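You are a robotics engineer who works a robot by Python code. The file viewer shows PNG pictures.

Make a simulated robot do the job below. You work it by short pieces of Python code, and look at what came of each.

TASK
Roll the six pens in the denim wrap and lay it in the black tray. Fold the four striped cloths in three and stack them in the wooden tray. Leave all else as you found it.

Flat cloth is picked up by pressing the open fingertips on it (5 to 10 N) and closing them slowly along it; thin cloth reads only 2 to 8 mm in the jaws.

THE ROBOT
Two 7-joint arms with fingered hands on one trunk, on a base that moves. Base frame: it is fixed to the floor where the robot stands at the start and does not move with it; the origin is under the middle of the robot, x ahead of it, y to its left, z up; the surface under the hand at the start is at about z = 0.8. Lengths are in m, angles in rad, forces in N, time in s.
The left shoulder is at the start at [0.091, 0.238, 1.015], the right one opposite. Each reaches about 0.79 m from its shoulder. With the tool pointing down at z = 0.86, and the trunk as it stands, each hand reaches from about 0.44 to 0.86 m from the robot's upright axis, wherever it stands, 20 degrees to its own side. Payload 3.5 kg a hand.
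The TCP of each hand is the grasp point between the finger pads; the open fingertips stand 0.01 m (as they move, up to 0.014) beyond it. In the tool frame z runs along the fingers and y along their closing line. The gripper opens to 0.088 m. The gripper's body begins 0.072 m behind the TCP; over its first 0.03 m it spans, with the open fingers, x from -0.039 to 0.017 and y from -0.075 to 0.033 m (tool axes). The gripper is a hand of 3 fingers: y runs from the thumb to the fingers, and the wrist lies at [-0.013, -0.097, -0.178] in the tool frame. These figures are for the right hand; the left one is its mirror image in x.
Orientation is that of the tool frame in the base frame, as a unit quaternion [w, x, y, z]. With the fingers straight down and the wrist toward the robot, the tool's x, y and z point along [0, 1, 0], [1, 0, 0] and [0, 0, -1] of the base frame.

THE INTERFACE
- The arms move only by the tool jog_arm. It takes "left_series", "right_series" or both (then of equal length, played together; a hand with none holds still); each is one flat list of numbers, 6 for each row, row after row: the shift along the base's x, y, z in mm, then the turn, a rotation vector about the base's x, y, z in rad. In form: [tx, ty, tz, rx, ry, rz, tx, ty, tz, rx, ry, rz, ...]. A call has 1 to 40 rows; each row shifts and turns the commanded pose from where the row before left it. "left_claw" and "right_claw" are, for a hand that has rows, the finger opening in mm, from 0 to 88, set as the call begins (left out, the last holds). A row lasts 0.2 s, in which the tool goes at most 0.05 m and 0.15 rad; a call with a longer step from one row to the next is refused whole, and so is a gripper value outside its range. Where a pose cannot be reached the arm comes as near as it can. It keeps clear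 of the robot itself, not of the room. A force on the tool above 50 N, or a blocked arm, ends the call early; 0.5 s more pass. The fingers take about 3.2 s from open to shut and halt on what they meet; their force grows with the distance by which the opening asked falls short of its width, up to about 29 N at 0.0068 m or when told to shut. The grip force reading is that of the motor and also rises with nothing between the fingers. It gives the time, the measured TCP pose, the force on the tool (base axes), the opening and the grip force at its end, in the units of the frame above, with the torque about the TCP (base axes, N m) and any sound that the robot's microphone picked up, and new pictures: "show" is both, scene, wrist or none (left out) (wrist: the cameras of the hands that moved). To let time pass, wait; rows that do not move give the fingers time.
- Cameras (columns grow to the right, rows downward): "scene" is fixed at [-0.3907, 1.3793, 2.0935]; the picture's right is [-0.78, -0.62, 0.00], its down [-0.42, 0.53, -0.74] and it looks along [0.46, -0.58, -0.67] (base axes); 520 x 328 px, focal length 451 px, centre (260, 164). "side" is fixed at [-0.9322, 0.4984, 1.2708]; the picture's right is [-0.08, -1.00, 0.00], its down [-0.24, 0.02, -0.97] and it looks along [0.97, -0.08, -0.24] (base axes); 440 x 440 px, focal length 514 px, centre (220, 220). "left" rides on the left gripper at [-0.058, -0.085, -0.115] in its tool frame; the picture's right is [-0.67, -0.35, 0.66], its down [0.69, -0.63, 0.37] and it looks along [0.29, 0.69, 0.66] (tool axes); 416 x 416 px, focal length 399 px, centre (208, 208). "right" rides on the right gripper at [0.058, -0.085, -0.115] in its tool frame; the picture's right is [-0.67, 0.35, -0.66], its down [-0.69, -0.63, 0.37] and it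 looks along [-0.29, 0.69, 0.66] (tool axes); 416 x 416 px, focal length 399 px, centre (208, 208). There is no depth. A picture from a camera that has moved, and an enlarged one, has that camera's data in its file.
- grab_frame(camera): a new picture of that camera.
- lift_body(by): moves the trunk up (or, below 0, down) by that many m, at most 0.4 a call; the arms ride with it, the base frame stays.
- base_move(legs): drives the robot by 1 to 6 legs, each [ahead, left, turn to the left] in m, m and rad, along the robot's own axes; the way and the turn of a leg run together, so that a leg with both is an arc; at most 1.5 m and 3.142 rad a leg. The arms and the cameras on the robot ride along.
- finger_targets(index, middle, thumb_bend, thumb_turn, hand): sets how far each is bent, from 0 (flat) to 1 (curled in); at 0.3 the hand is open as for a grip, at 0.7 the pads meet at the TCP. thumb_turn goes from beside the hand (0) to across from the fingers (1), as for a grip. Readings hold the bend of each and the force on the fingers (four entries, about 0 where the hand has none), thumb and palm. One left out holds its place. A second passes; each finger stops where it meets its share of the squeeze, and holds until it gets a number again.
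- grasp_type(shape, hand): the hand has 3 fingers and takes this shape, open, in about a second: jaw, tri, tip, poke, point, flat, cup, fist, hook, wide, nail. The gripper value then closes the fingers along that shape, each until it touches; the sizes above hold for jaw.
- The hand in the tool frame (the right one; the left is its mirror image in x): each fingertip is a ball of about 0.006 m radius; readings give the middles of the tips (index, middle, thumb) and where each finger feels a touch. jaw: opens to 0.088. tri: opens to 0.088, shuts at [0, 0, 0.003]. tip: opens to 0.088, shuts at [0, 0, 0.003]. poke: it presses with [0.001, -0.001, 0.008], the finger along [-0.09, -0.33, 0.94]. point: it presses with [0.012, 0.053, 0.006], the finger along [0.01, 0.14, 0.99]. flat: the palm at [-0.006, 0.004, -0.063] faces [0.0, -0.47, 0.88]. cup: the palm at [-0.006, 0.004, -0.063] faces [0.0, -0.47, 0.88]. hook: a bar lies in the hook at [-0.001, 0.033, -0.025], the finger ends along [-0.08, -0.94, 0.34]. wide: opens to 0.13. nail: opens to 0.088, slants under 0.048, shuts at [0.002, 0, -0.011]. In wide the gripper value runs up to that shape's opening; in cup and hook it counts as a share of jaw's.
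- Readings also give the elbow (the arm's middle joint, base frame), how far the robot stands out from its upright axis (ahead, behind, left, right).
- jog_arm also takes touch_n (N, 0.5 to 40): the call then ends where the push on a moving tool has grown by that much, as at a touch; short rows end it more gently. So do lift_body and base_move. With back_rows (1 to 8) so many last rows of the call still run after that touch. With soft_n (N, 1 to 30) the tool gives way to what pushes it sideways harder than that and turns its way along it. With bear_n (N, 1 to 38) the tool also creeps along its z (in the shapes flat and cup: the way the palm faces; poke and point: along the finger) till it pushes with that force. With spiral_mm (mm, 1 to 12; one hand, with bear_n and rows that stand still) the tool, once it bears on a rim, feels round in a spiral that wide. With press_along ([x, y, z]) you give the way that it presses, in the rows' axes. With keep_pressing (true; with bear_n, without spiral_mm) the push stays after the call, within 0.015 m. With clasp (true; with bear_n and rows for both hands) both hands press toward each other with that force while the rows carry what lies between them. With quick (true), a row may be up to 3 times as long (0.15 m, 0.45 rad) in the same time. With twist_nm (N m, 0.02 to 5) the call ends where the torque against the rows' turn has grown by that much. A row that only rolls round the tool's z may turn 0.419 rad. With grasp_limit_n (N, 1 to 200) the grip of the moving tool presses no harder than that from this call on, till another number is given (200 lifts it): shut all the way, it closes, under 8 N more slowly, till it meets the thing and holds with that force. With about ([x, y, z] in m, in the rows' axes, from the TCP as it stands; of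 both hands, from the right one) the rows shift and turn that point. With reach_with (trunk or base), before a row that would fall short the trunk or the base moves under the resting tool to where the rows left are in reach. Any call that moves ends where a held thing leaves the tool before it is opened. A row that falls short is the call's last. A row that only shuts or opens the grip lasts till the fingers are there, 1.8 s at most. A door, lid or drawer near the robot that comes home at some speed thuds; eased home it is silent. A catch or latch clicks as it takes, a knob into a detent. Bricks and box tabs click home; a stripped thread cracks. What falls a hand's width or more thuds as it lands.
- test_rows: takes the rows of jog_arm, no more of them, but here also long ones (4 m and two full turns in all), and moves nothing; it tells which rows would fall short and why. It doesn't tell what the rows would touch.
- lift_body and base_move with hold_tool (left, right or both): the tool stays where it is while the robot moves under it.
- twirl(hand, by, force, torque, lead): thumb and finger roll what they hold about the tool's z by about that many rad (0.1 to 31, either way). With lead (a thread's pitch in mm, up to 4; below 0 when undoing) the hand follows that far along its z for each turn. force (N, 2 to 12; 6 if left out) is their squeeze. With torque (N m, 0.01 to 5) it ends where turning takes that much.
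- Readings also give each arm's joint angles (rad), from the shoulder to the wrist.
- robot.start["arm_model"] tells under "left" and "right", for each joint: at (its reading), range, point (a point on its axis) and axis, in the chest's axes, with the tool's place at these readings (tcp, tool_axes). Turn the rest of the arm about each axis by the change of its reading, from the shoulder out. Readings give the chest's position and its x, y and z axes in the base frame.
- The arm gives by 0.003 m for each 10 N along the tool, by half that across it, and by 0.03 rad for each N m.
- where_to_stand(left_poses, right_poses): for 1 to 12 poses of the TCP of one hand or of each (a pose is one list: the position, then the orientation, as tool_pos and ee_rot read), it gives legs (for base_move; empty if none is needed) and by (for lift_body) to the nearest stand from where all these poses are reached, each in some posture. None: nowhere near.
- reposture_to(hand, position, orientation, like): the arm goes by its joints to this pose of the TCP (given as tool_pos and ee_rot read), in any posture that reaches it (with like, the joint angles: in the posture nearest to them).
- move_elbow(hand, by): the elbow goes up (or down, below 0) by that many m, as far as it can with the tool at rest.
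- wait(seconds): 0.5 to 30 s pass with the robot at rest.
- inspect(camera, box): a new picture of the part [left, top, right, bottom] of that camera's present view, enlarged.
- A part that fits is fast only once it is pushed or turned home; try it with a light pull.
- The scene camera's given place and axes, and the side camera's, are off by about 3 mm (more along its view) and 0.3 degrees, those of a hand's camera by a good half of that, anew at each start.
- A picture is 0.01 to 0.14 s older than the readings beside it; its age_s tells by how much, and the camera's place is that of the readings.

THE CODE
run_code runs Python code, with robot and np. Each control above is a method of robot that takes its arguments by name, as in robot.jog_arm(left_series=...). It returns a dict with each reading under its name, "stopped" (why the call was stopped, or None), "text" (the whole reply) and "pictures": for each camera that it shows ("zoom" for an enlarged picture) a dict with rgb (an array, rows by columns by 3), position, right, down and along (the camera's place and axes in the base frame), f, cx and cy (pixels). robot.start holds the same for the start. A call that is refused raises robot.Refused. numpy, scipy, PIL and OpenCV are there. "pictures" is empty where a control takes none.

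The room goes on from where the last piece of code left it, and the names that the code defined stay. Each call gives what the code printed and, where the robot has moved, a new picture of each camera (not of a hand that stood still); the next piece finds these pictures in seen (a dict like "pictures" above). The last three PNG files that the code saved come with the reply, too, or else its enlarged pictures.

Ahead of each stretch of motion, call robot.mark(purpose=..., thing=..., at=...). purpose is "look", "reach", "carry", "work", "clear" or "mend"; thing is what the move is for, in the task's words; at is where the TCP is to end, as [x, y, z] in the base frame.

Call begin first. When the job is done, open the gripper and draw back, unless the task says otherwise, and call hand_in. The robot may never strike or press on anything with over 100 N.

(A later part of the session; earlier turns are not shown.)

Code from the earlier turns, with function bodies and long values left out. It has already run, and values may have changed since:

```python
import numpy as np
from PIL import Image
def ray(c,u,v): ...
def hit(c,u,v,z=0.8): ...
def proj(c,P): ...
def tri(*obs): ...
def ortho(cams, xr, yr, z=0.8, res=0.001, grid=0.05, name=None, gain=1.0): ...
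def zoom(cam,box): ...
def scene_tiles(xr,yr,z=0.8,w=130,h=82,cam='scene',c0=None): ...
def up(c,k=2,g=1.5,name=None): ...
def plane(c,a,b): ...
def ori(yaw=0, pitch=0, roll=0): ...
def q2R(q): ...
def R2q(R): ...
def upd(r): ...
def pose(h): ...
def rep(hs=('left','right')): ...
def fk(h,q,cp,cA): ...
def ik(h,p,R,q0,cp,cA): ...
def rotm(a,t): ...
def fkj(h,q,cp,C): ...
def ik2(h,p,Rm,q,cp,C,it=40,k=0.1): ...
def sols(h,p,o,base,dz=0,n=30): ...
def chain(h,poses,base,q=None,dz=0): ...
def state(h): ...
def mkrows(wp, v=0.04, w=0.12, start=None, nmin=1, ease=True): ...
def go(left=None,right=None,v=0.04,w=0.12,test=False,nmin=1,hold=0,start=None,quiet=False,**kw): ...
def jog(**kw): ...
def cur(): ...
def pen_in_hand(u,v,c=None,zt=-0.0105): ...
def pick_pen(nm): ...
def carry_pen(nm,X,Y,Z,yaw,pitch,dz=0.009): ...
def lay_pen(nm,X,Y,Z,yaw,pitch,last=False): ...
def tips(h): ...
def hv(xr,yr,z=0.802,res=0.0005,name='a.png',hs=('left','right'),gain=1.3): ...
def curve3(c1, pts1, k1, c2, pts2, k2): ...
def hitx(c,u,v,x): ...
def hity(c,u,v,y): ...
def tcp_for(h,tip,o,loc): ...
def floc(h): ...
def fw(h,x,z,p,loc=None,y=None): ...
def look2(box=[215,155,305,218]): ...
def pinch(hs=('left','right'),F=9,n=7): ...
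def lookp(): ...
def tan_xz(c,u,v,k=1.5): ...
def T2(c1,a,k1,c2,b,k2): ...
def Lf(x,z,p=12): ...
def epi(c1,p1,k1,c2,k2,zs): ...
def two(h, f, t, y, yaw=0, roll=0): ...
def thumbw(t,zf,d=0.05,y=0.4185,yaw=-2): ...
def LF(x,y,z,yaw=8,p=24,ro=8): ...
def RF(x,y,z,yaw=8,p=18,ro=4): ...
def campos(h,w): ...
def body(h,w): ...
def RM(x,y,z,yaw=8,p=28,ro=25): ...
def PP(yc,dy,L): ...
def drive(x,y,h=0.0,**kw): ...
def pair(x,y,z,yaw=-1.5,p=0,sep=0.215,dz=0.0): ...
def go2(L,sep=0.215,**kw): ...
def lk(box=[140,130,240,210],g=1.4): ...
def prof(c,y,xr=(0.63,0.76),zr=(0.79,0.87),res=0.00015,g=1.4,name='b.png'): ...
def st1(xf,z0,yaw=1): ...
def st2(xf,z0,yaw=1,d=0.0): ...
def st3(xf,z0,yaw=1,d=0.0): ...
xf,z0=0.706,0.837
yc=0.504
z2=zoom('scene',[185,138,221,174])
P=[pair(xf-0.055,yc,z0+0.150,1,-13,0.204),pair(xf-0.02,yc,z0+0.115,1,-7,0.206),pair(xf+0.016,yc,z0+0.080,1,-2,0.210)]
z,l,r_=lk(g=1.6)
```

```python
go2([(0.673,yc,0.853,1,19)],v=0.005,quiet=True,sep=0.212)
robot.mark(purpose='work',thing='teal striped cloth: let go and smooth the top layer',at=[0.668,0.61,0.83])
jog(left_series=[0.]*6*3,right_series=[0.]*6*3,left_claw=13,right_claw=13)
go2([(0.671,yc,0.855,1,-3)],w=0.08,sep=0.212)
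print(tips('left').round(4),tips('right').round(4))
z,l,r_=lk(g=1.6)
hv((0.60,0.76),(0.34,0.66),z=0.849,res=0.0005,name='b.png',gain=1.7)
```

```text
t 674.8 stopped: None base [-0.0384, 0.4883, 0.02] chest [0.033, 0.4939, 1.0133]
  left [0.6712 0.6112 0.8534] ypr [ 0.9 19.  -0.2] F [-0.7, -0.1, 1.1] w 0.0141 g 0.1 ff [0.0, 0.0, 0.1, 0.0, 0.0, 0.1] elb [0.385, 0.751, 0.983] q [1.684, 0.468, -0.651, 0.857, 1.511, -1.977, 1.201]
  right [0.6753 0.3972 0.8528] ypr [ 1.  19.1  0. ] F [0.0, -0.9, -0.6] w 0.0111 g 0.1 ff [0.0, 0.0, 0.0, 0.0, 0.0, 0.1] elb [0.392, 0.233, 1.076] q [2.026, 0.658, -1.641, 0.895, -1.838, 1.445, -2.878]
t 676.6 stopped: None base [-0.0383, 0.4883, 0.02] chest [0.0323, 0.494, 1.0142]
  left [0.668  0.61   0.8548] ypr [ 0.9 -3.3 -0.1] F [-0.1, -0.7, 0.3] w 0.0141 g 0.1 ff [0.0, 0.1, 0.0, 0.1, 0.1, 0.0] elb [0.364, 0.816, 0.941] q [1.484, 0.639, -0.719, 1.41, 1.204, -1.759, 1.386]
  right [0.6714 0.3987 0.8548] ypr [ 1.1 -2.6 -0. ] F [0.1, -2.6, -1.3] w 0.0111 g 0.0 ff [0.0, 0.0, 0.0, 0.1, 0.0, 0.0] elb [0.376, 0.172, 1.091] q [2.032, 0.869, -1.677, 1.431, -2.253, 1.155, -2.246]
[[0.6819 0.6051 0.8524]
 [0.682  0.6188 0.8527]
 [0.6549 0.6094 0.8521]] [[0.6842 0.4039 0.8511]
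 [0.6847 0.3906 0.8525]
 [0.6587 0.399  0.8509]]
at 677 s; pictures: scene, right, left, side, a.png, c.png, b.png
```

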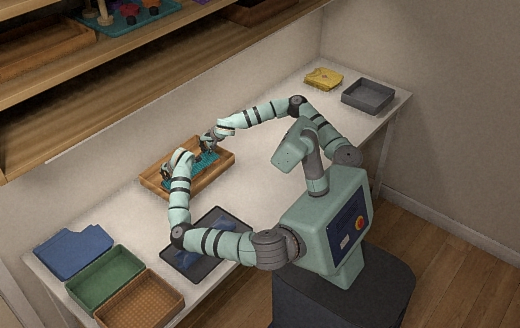

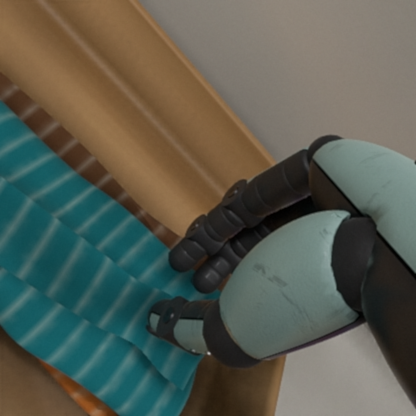

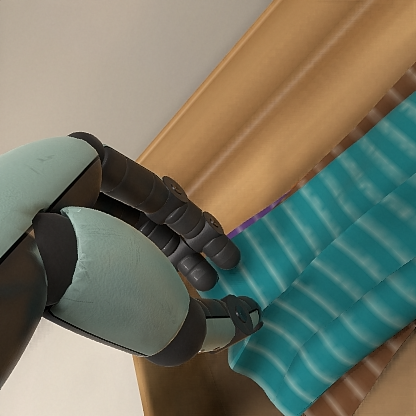

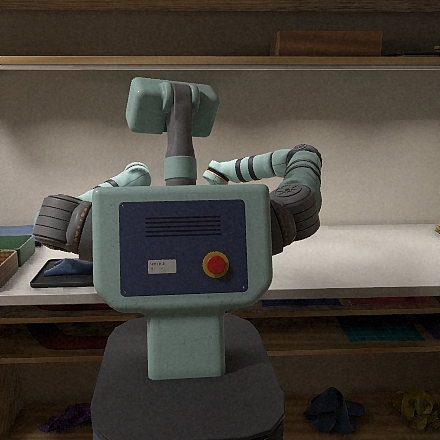

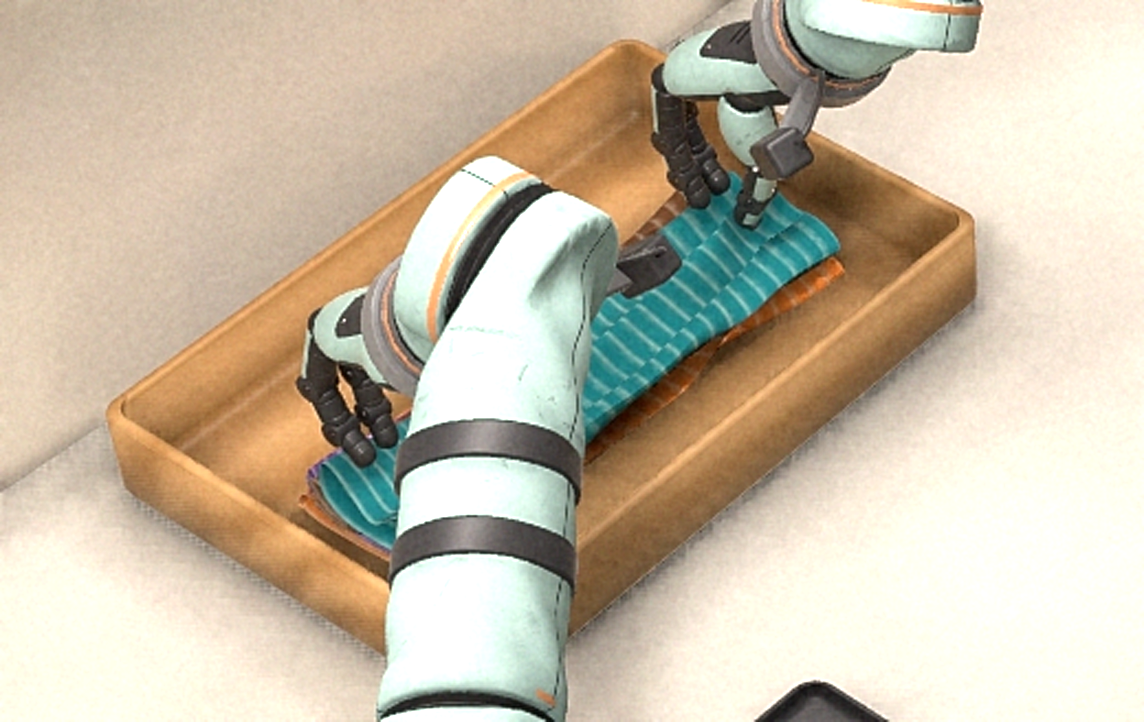

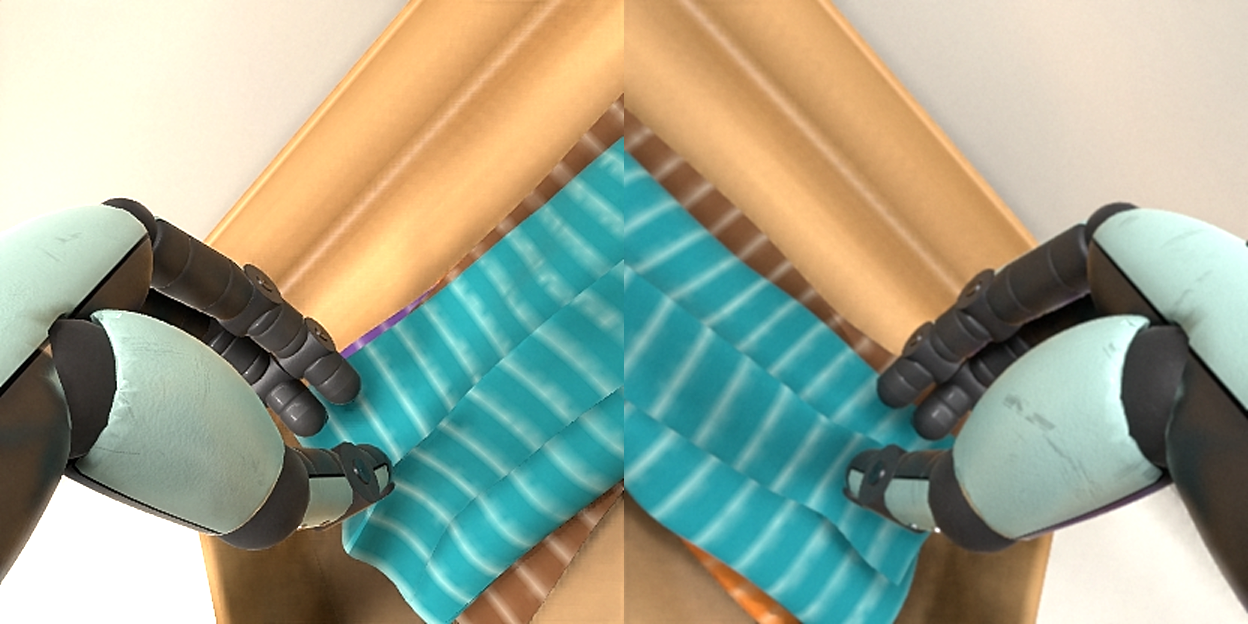

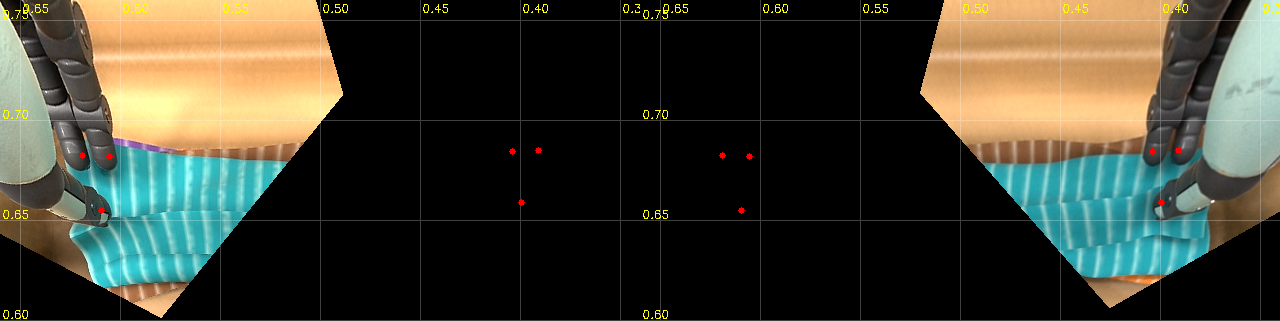

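```python
go(left=[(0.660,0.609,0.851,1,-3,0),(0.660,0.609,0.8285,1,-3,0)],right=[(0.667,0.398,0.851,1,-3,0),(0.667,0.398,0.8285,1,-3,0)],v=0.006,hold=1)
jog(left_series=[0.]*6*5,right_series=[0.]*6*5,left_claw=25,right_claw=25)
print(tips('left').round(4),tips('right').round(4))
z,l,r_=lk(g=1.6)
```

```text
t 678.4 stopped: None base [-0.0384, 0.4883, 0.02] chest [0.0321, 0.494, 1.0142]
  left [0.6597 0.6094 0.8283] ypr [ 0.9 -2.9  0.3] F [0.3, 0.7, -0.4] w 0.0141 g 0.1 ff [0.1, 0.0, 0.0, 0.1, 0.0, 0.1] elb [0.359, 0.82, 0.926] q [1.431, 0.637, -0.737, 1.445, 1.164, -1.738, 1.403]
  right [0.668  0.3982 0.8281] ypr [ 1.1 -3.3 -0.1] F [1.7, -1.2, -0.9] w 0.0111 g 0.1 ff [0.1, 0.0, 0.0, 0.0, 0.1, 0.0] elb [0.378, 0.17, 1.079] q [1.988, 0.864, -1.693, 1.459, -2.321, 1.124, -2.166]
t 680.1 stopped: None base [-0.0384, 0.4883, 0.02] chest [0.0322, 0.4939, 1.0142]
  left [0.6598 0.6093 0.8285] ypr [ 0.9 -2.9  0.1] F [0.3, 0.8, -0.4] w 0.0244 g 0.1 ff [0.1, 0.1, 0.1, 0.0, 0.0, 0.0] elb [0.359, 0.82, 0.926] q [1.433, 0.637, -0.737, 1.445, 1.164, -1.738, 1.403]
  right [0.668  0.3981 0.828 ] ypr [ 1.1 -3.2 -0.1] F [1.8, -1.3, -1.2] w 0.0226 g 0.0 ff [0.0, 0.1, 0.0, 0.1, 0.0, 0.0] elb [0.378, 0.17, 1.079] q [1.986, 0.864, -1.693, 1.459, -2.321, 1.124, -2.168]
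[[0.6783 0.6048 0.8259]
 [0.6788 0.6187 0.8274]
 [0.6414 0.6097 0.8261]] [[0.6862 0.4034 0.8256]
 [0.6861 0.3894 0.8259]
 [0.6491 0.3985 0.824 ]]
at 680 s; pictures: scene, right, left, side, a.png, c.png
```

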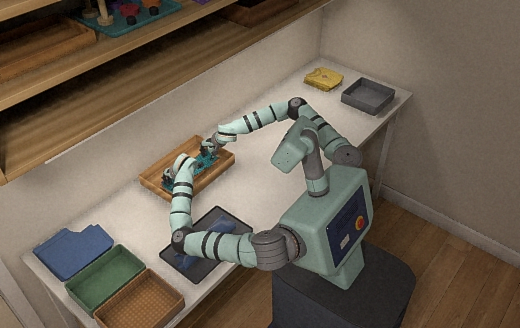

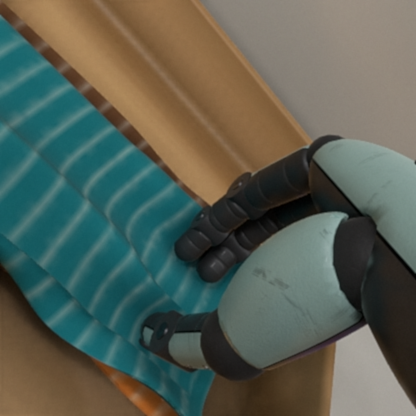

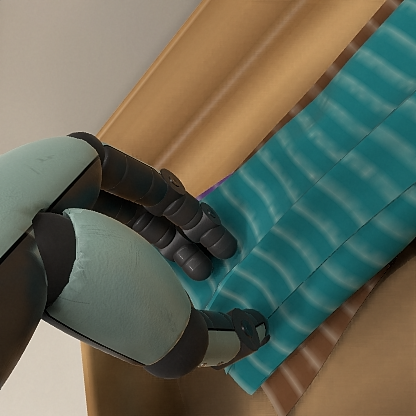

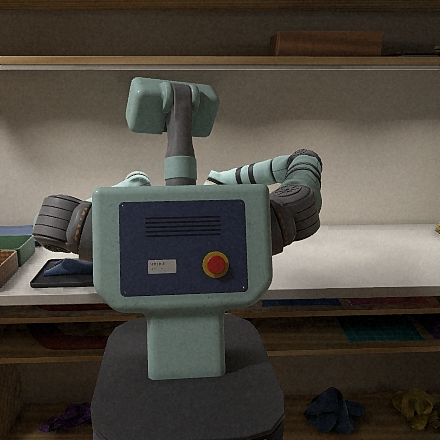

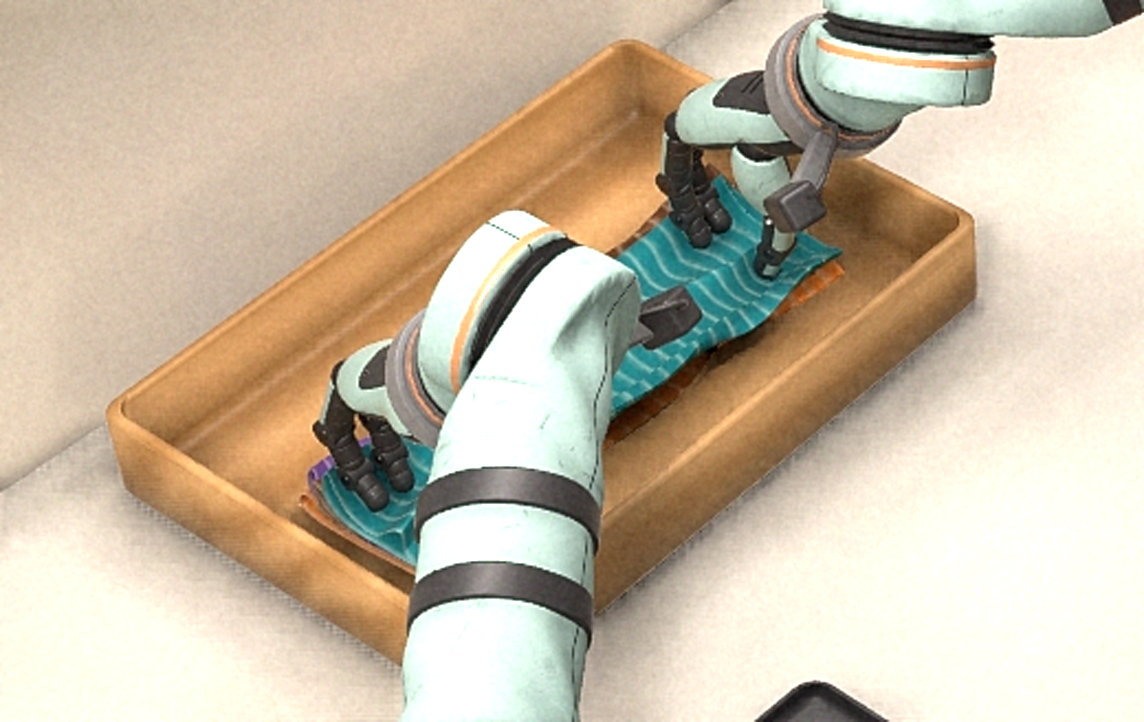

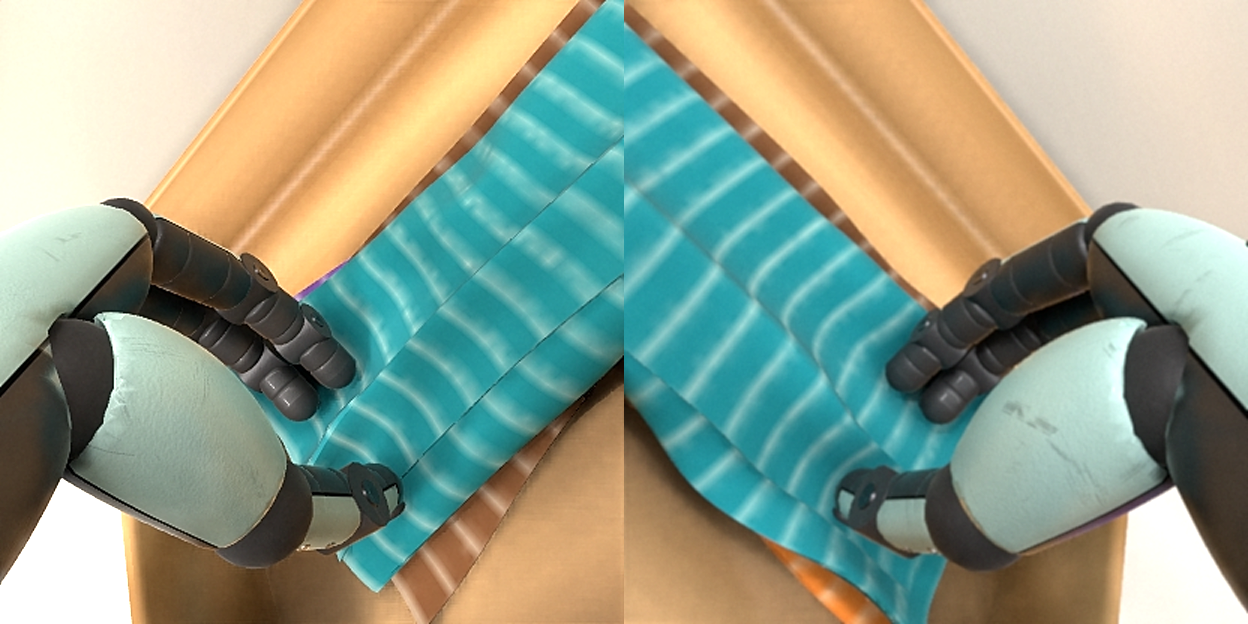

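```python
robot.mark(purpose='clear',thing='stack of four striped cloths',at=[0.645,0.61,0.905])
go2([(0.664,yc,0.858,1,-2),(0.645,yc,0.905,1,6)],v=0.012,sep=0.212)
z,l,r_=lk(g=1.6)
hv((0.59,0.75),(0.34,0.66),z=0.835,res=0.0005,name='b.png',gain=1.7)
```

```text
t 682.2 stopped: None base [-0.0384, 0.4883, 0.02] chest [0.0322, 0.4939, 1.0141]
  left [0.6429 0.6095 0.905 ] ypr [ 1.3  6.1 -0. ] F [1.0, -1.2, -2.8] w 0.0244 g 0.0 ff [0.1, 0.0, 0.0, 0.0, 0.0, 0.0] elb [0.375, 0.806, 0.978] q [1.609, 0.641, -0.675, 1.353, 1.524, -2.051, 1.485]
  right [0.6463 0.3976 0.9055] ypr [ 0.6  6.  -0.1] F [-1.1, -1.0, -1.2] w 0.0226 g 0.1 ff [0.0, 0.0, 0.1, 0.0, 0.1, 0.0] elb [0.367, 0.175, 1.123] q [2.142, 0.888, -1.662, 1.388, -2.03, 1.332, -2.478]
at 682 s; pictures: scene, right, left, side, a.png, c.png, b.png
```

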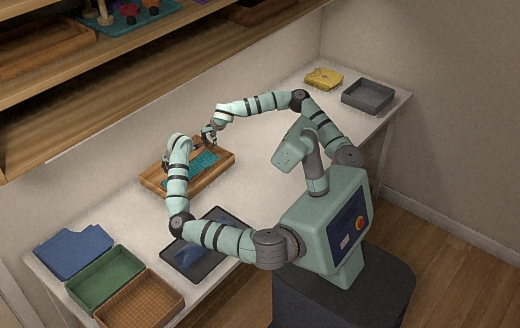

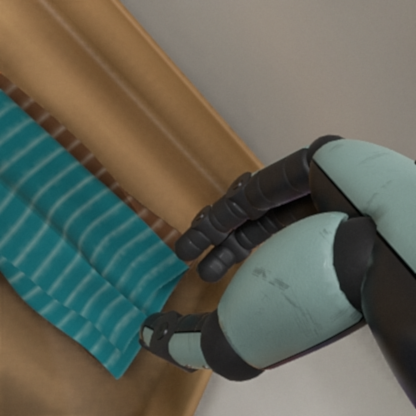

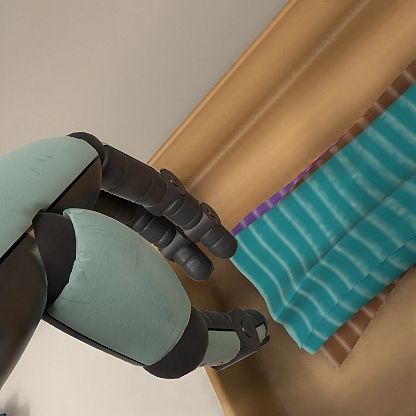

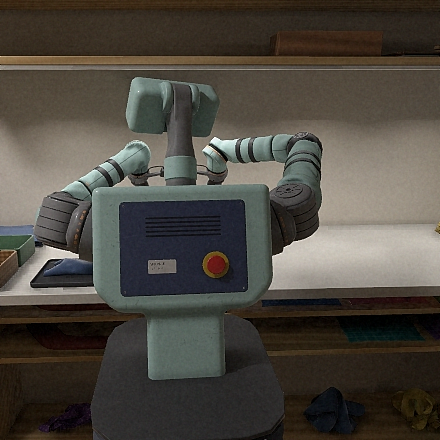

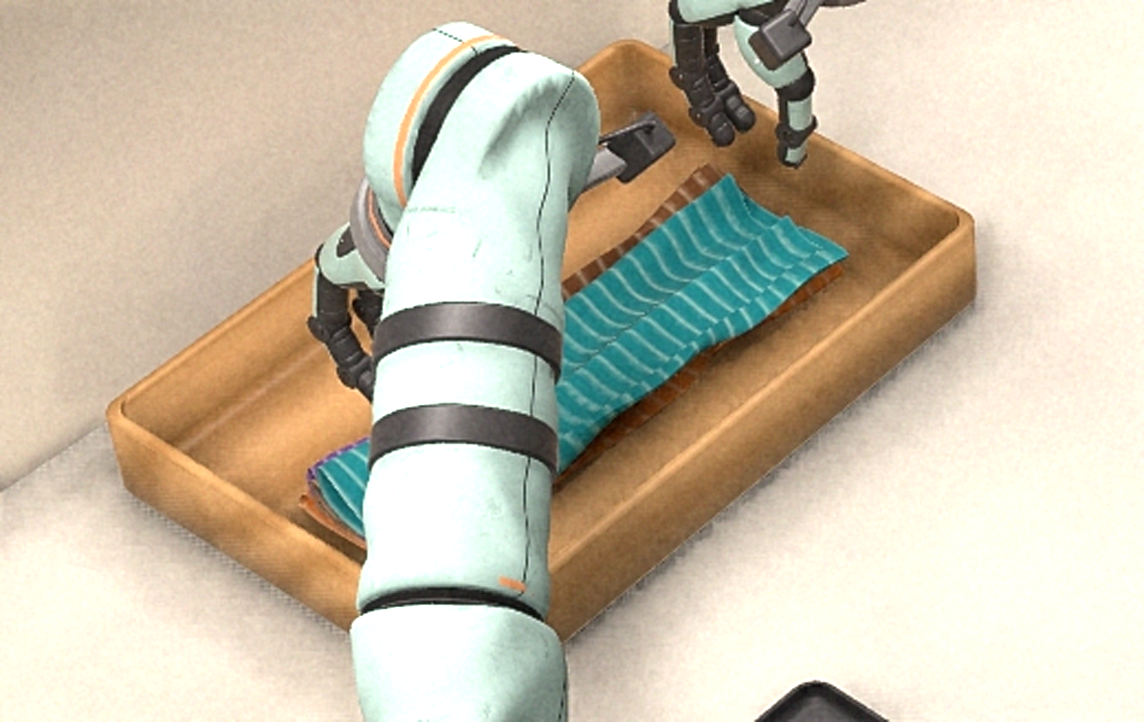

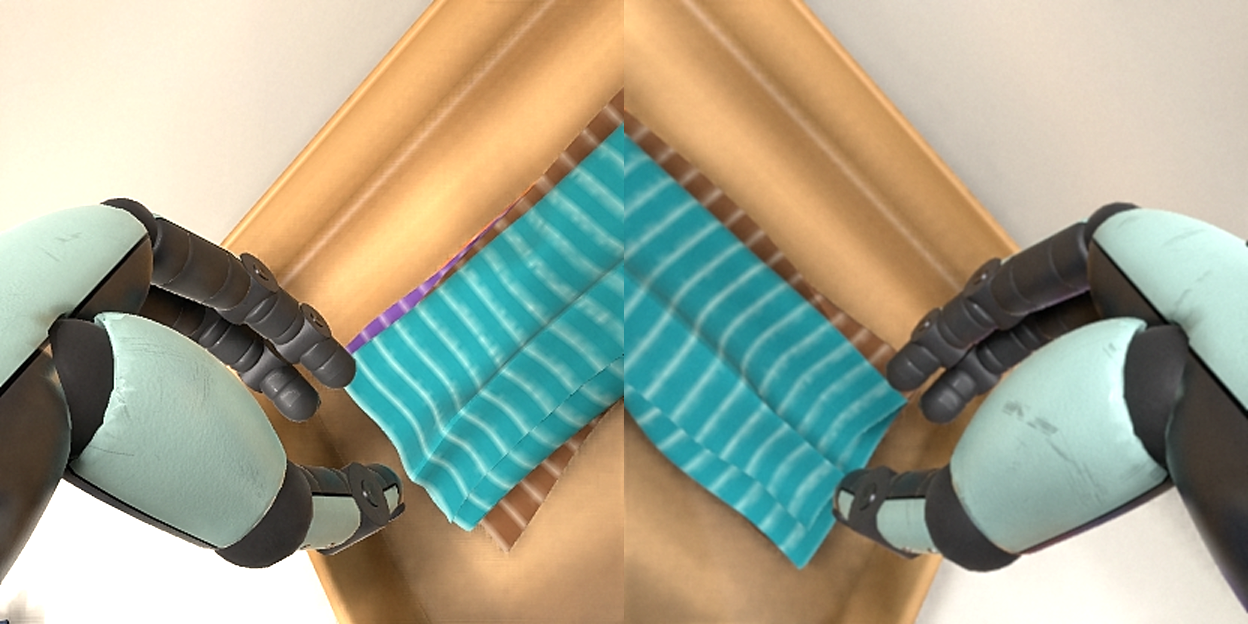

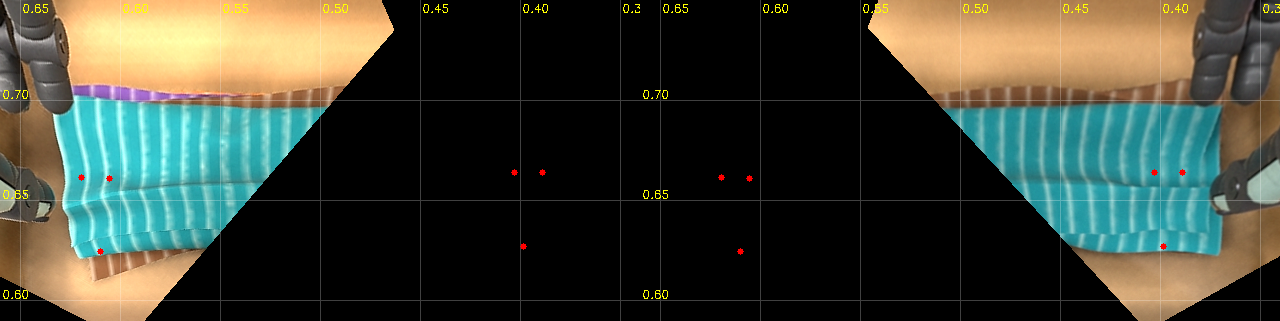

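```python
robot.mark(purpose='clear',thing='both hands away from the trays',at=[0.36,0.25,0.94])
go2([(0.59,yc,0.94,1,0)],v=0.008,sep=0.23,left_claw=80,right_claw=80,quiet=True)
drive(-0.27,0.13,0.02)
z=zoom('scene',[145,140,235,205]);up(z,2.2,1.45,'a.png')
z2=zoom('scene',[155,195,255,290]);up(z2,2.2,1.9,'b.png')
sd=zoom('side',[20,195,245,300]);up(sd,2.4,1.7,'c.png')
```

```text
t 687.6 stopped: None base [-0.2639, 0.1315, 0.022] chest [-0.1942, 0.1343, 1.0143]
  left [0.3625 0.2601 0.9404] ypr [ 0.9 -0.1  0.2] F [-0.4, 0.5, -1.7] w 0.081 g 0.1 ff [0.0, 0.0, 0.1, 0.0, 0.1, 0.1] elb [0.134, 0.492, 0.988] q [1.581, 0.799, -0.681, 1.719, 1.651, -2.176, 1.735]
  right [0.3662 0.0295 0.9401] ypr [1.1 0.1 0.2] F [-0.8, -3.0, -0.3] w 0.0795 g 0.0 ff [0.1, 0.0, 0.1, 0.0, 0.0, 0.0] elb [0.111, -0.227, 1.151] q [2.236, 1.068, -1.665, 1.749, -2.161, 1.368, -2.274]
at 688 s; pictures: scene, right, left, side, a.png, b.png, c.png
```

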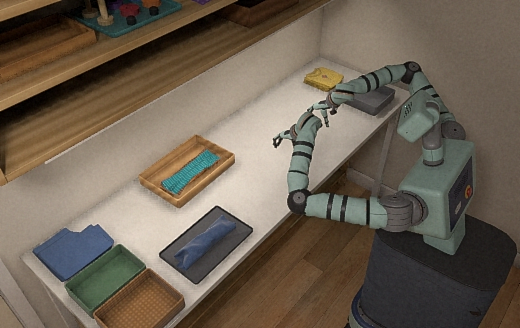

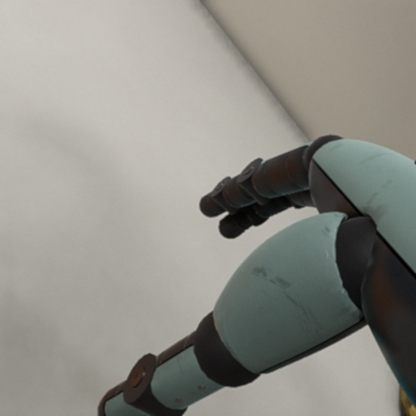

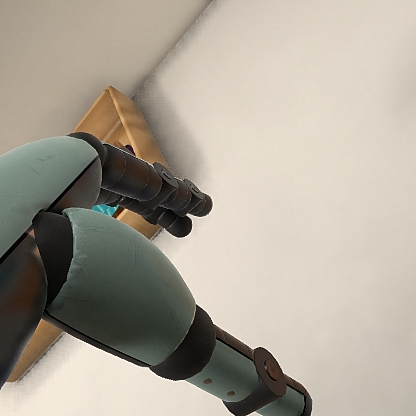

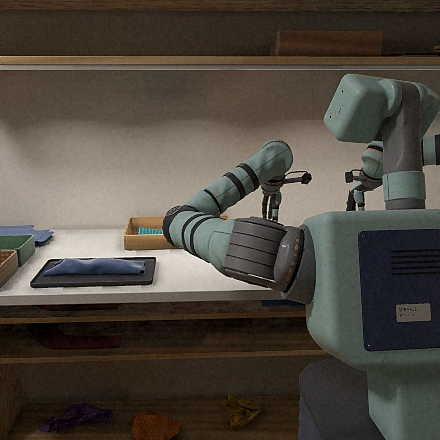

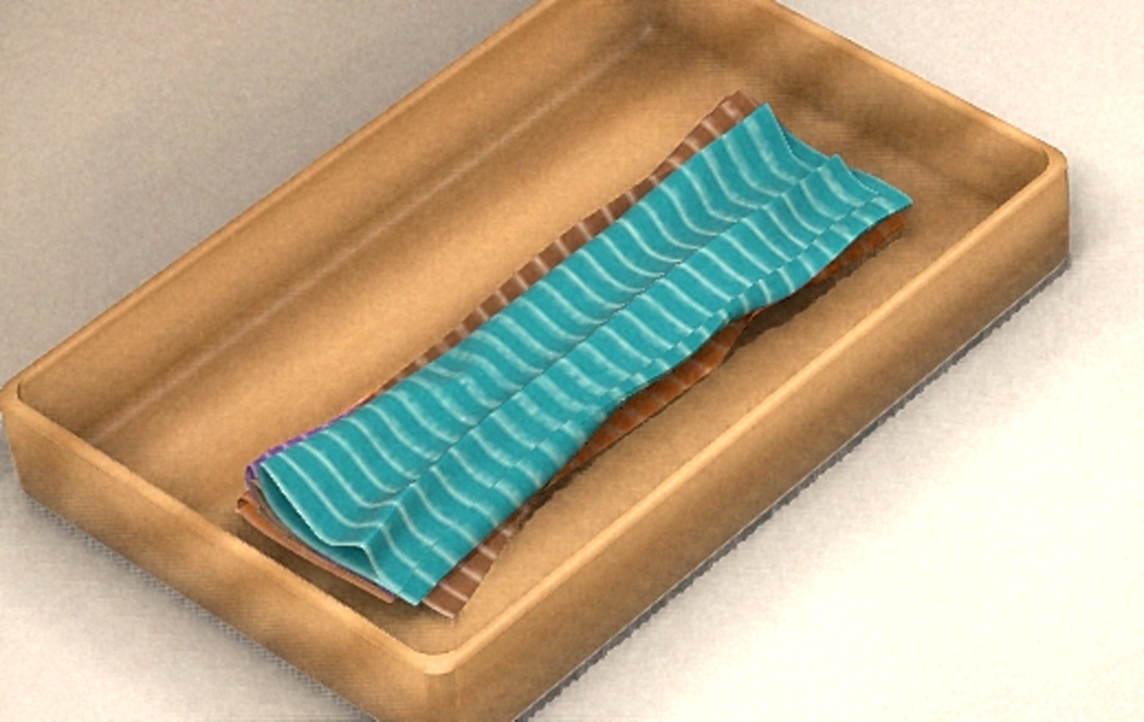

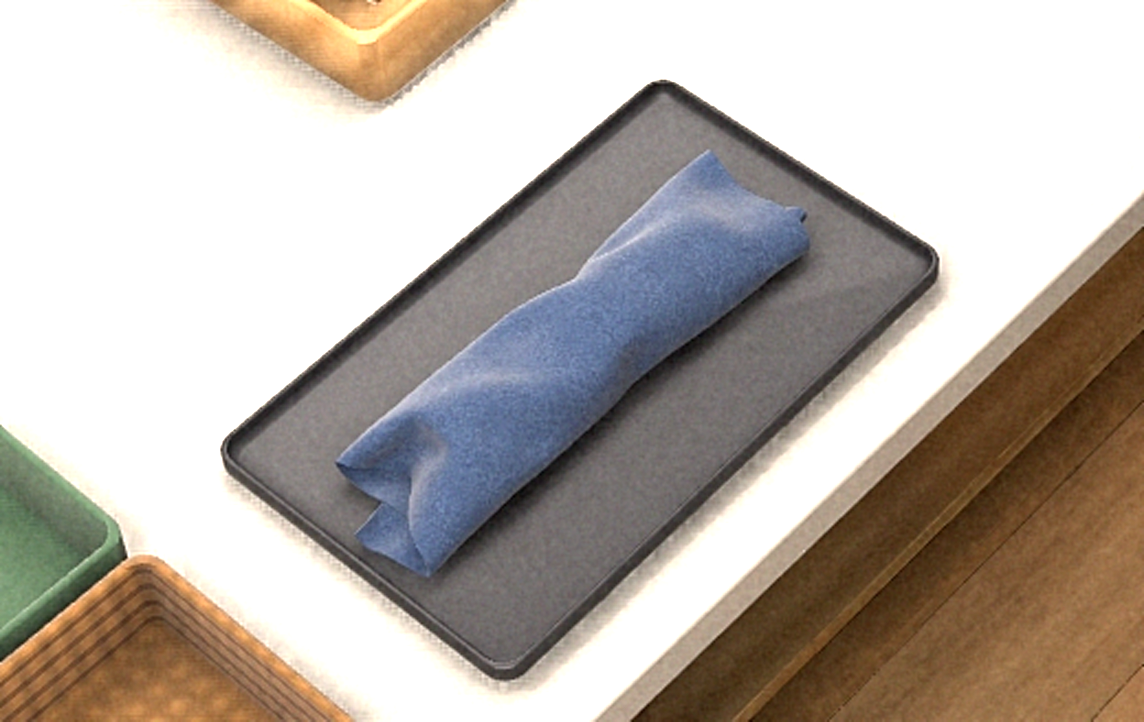

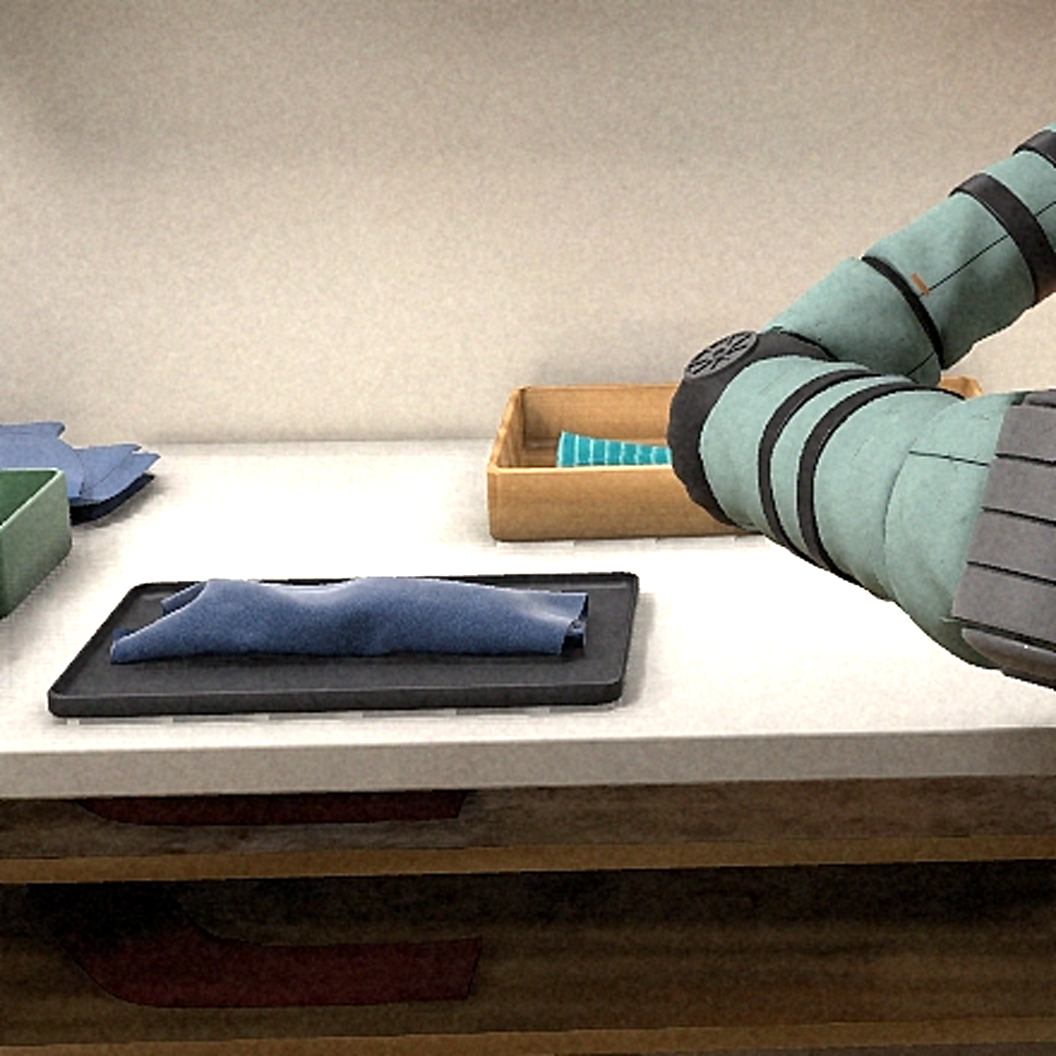

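```python
s0=robot.start['pictures']['scene'];s=robot.grab_frame(camera='scene')['pictures']['scene']
Image.fromarray(np.vstack([up(s0,2,1.3),up(s,2,1.3)])).save('a.png')
a=ortho(z,(0.56,0.82),(0.32,0.69),z=0.832,res=0.0005,gain=1.3,grid=0.02)
b=ortho(z2,(0.25,0.51),(0.54,0.91),z=0.815,res=0.0005,gain=1.8,grid=0.02)
Image.fromarray(np.vstack([a,b])).save('b.png')
z3=zoom('scene',[156,176,192,202]);up(z3,2,1.6,'c.png')
```

```text
at 688 s; pictures: a.png, b.png, c.png
```

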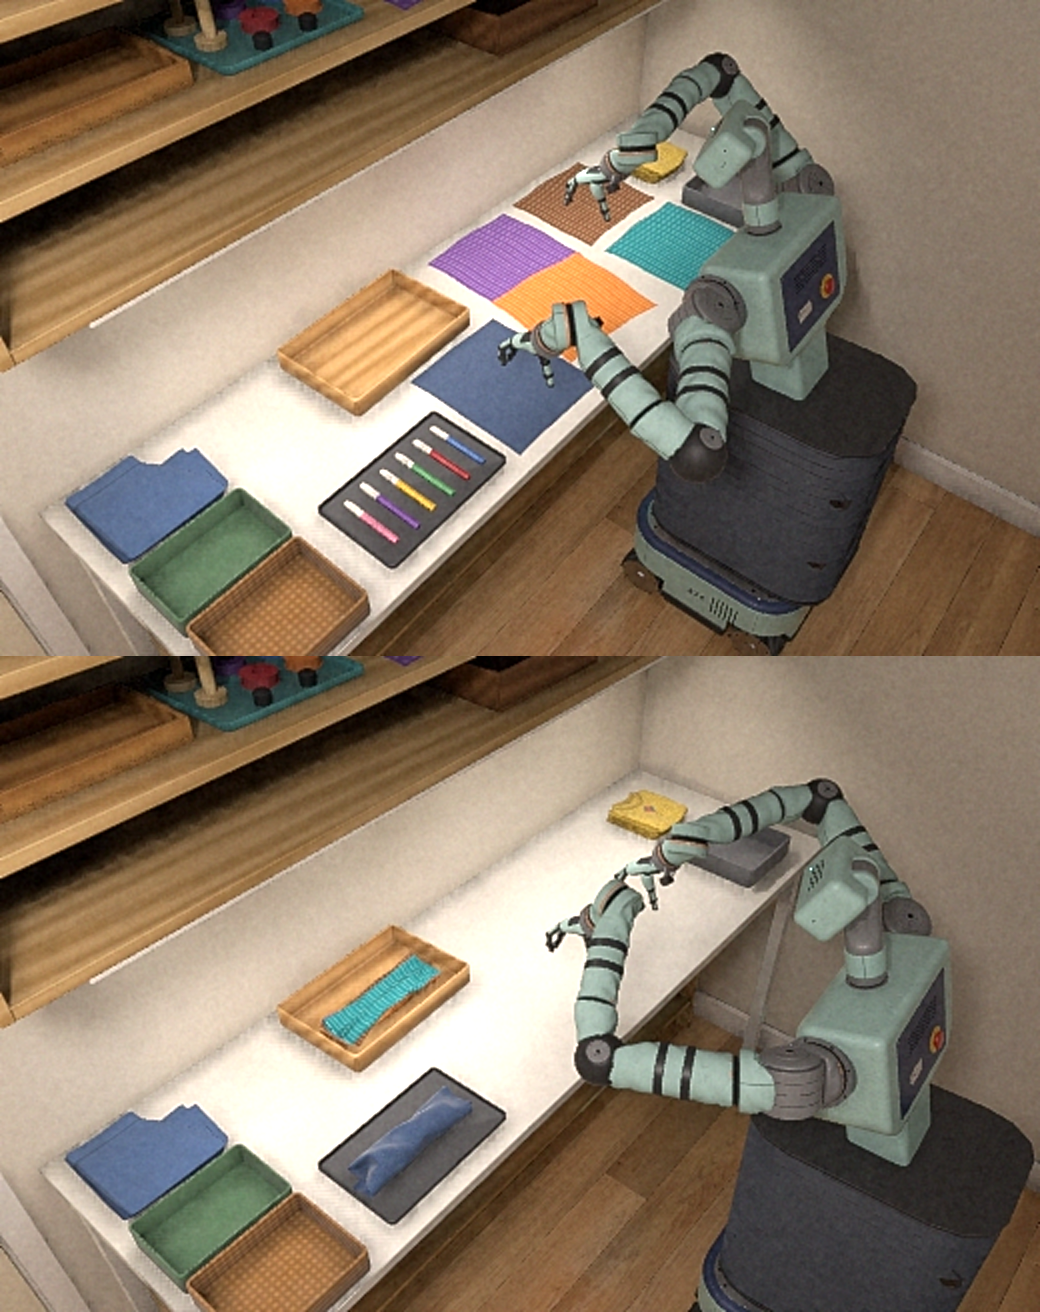

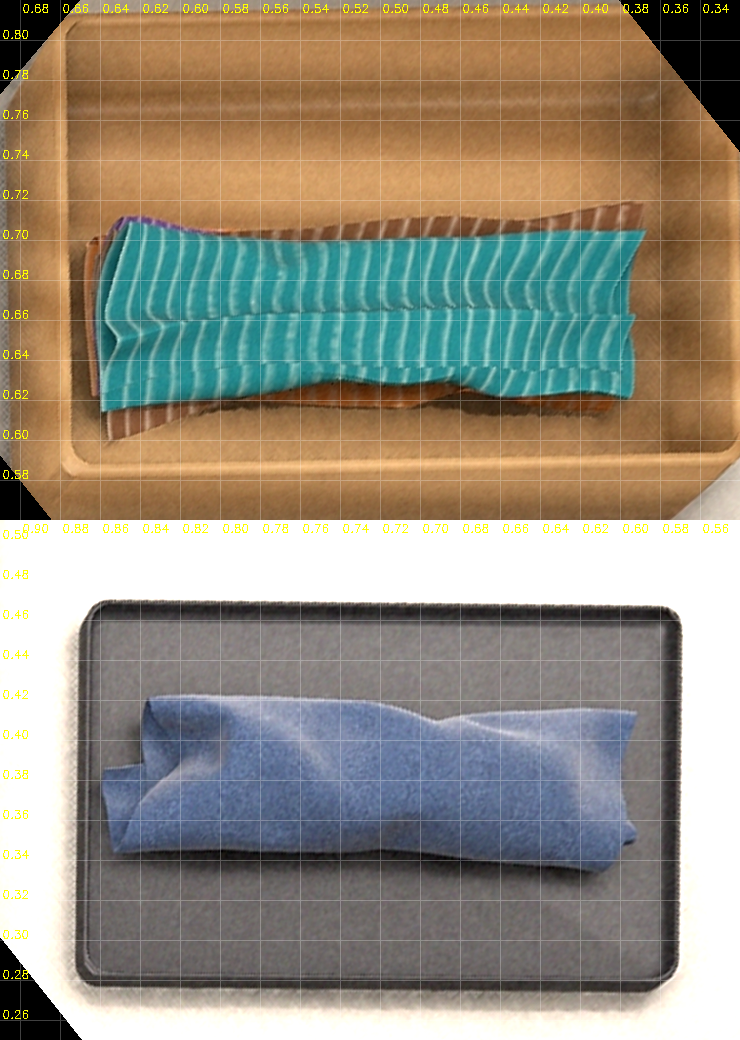

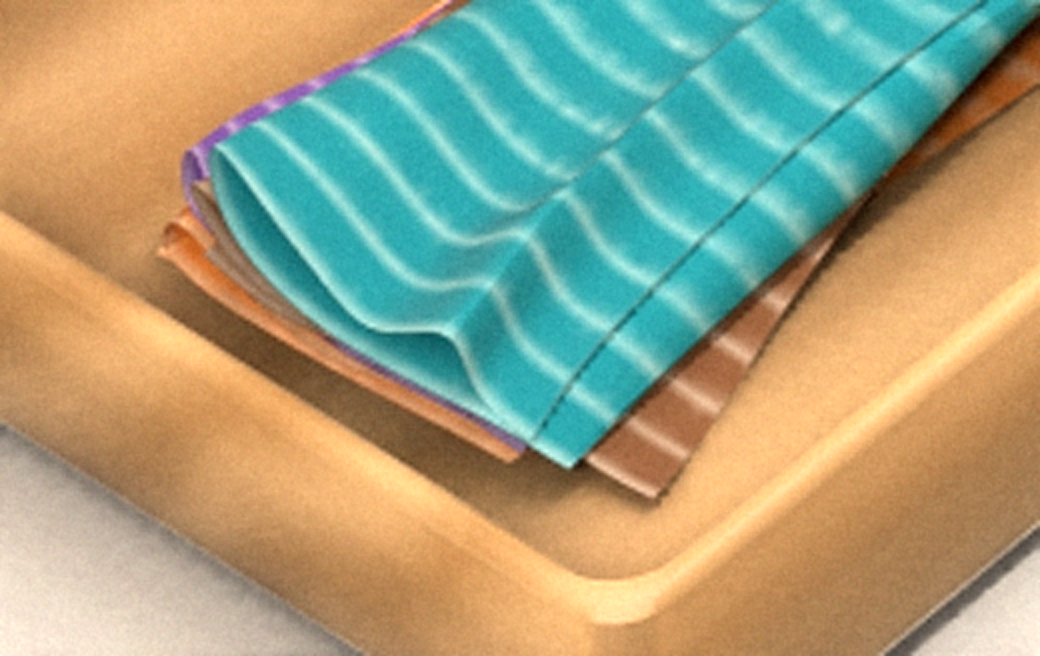

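```python
from PIL import Image
a = robot.grab_frame(camera="scene")
b = robot.grab_frame(camera="side")
pa = a["pictures"]["scene"]["rgb"]; pb = b["pictures"]["side"]["rgb"]
Image.fromarray(np.asarray(pa).astype('uint8')).resize((1040,656), Image.LANCZOS).save("final_scene.png")
Image.fromarray(np.asarray(pb).astype('uint8')).resize((880,880), Image.LANCZOS).save("final_side.png")
print(a["text"][:600])
```

```text
taken
at 688 s; pictures: final_scene.png, final_side.png
```

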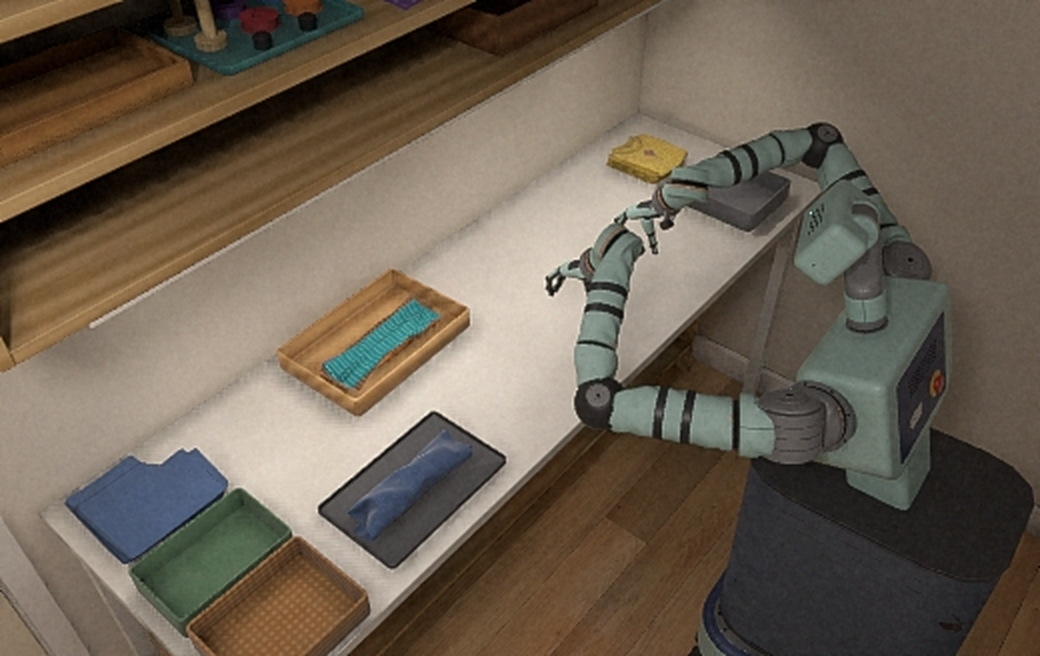

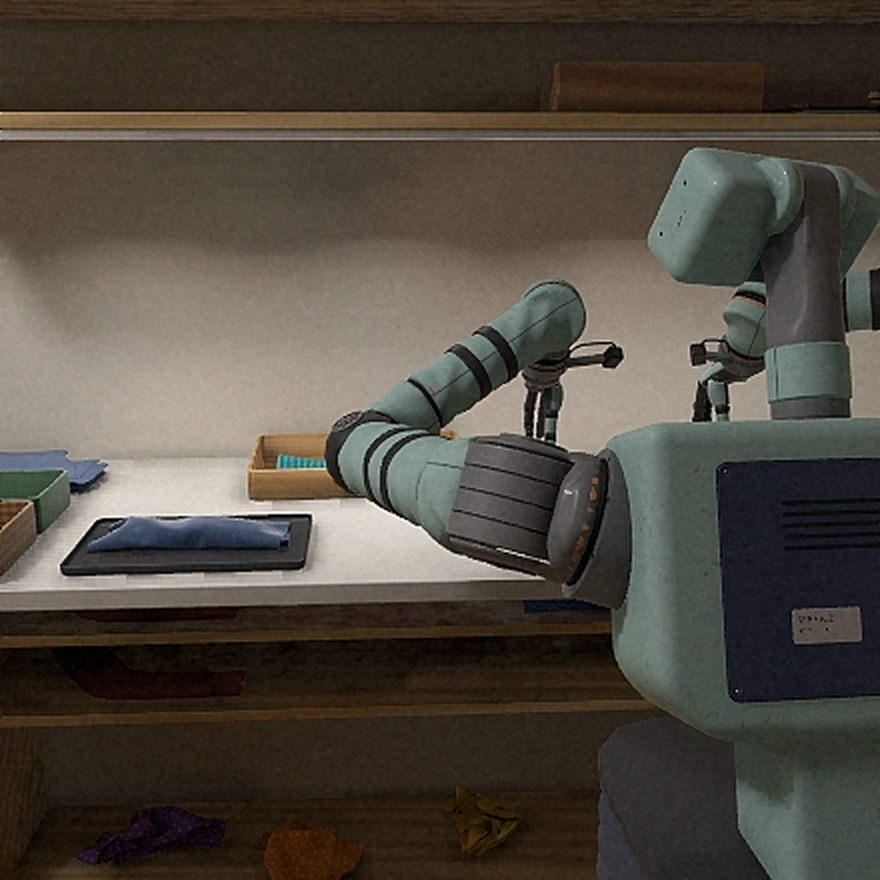

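Request:
hand_in()

```text
Handed in.
```

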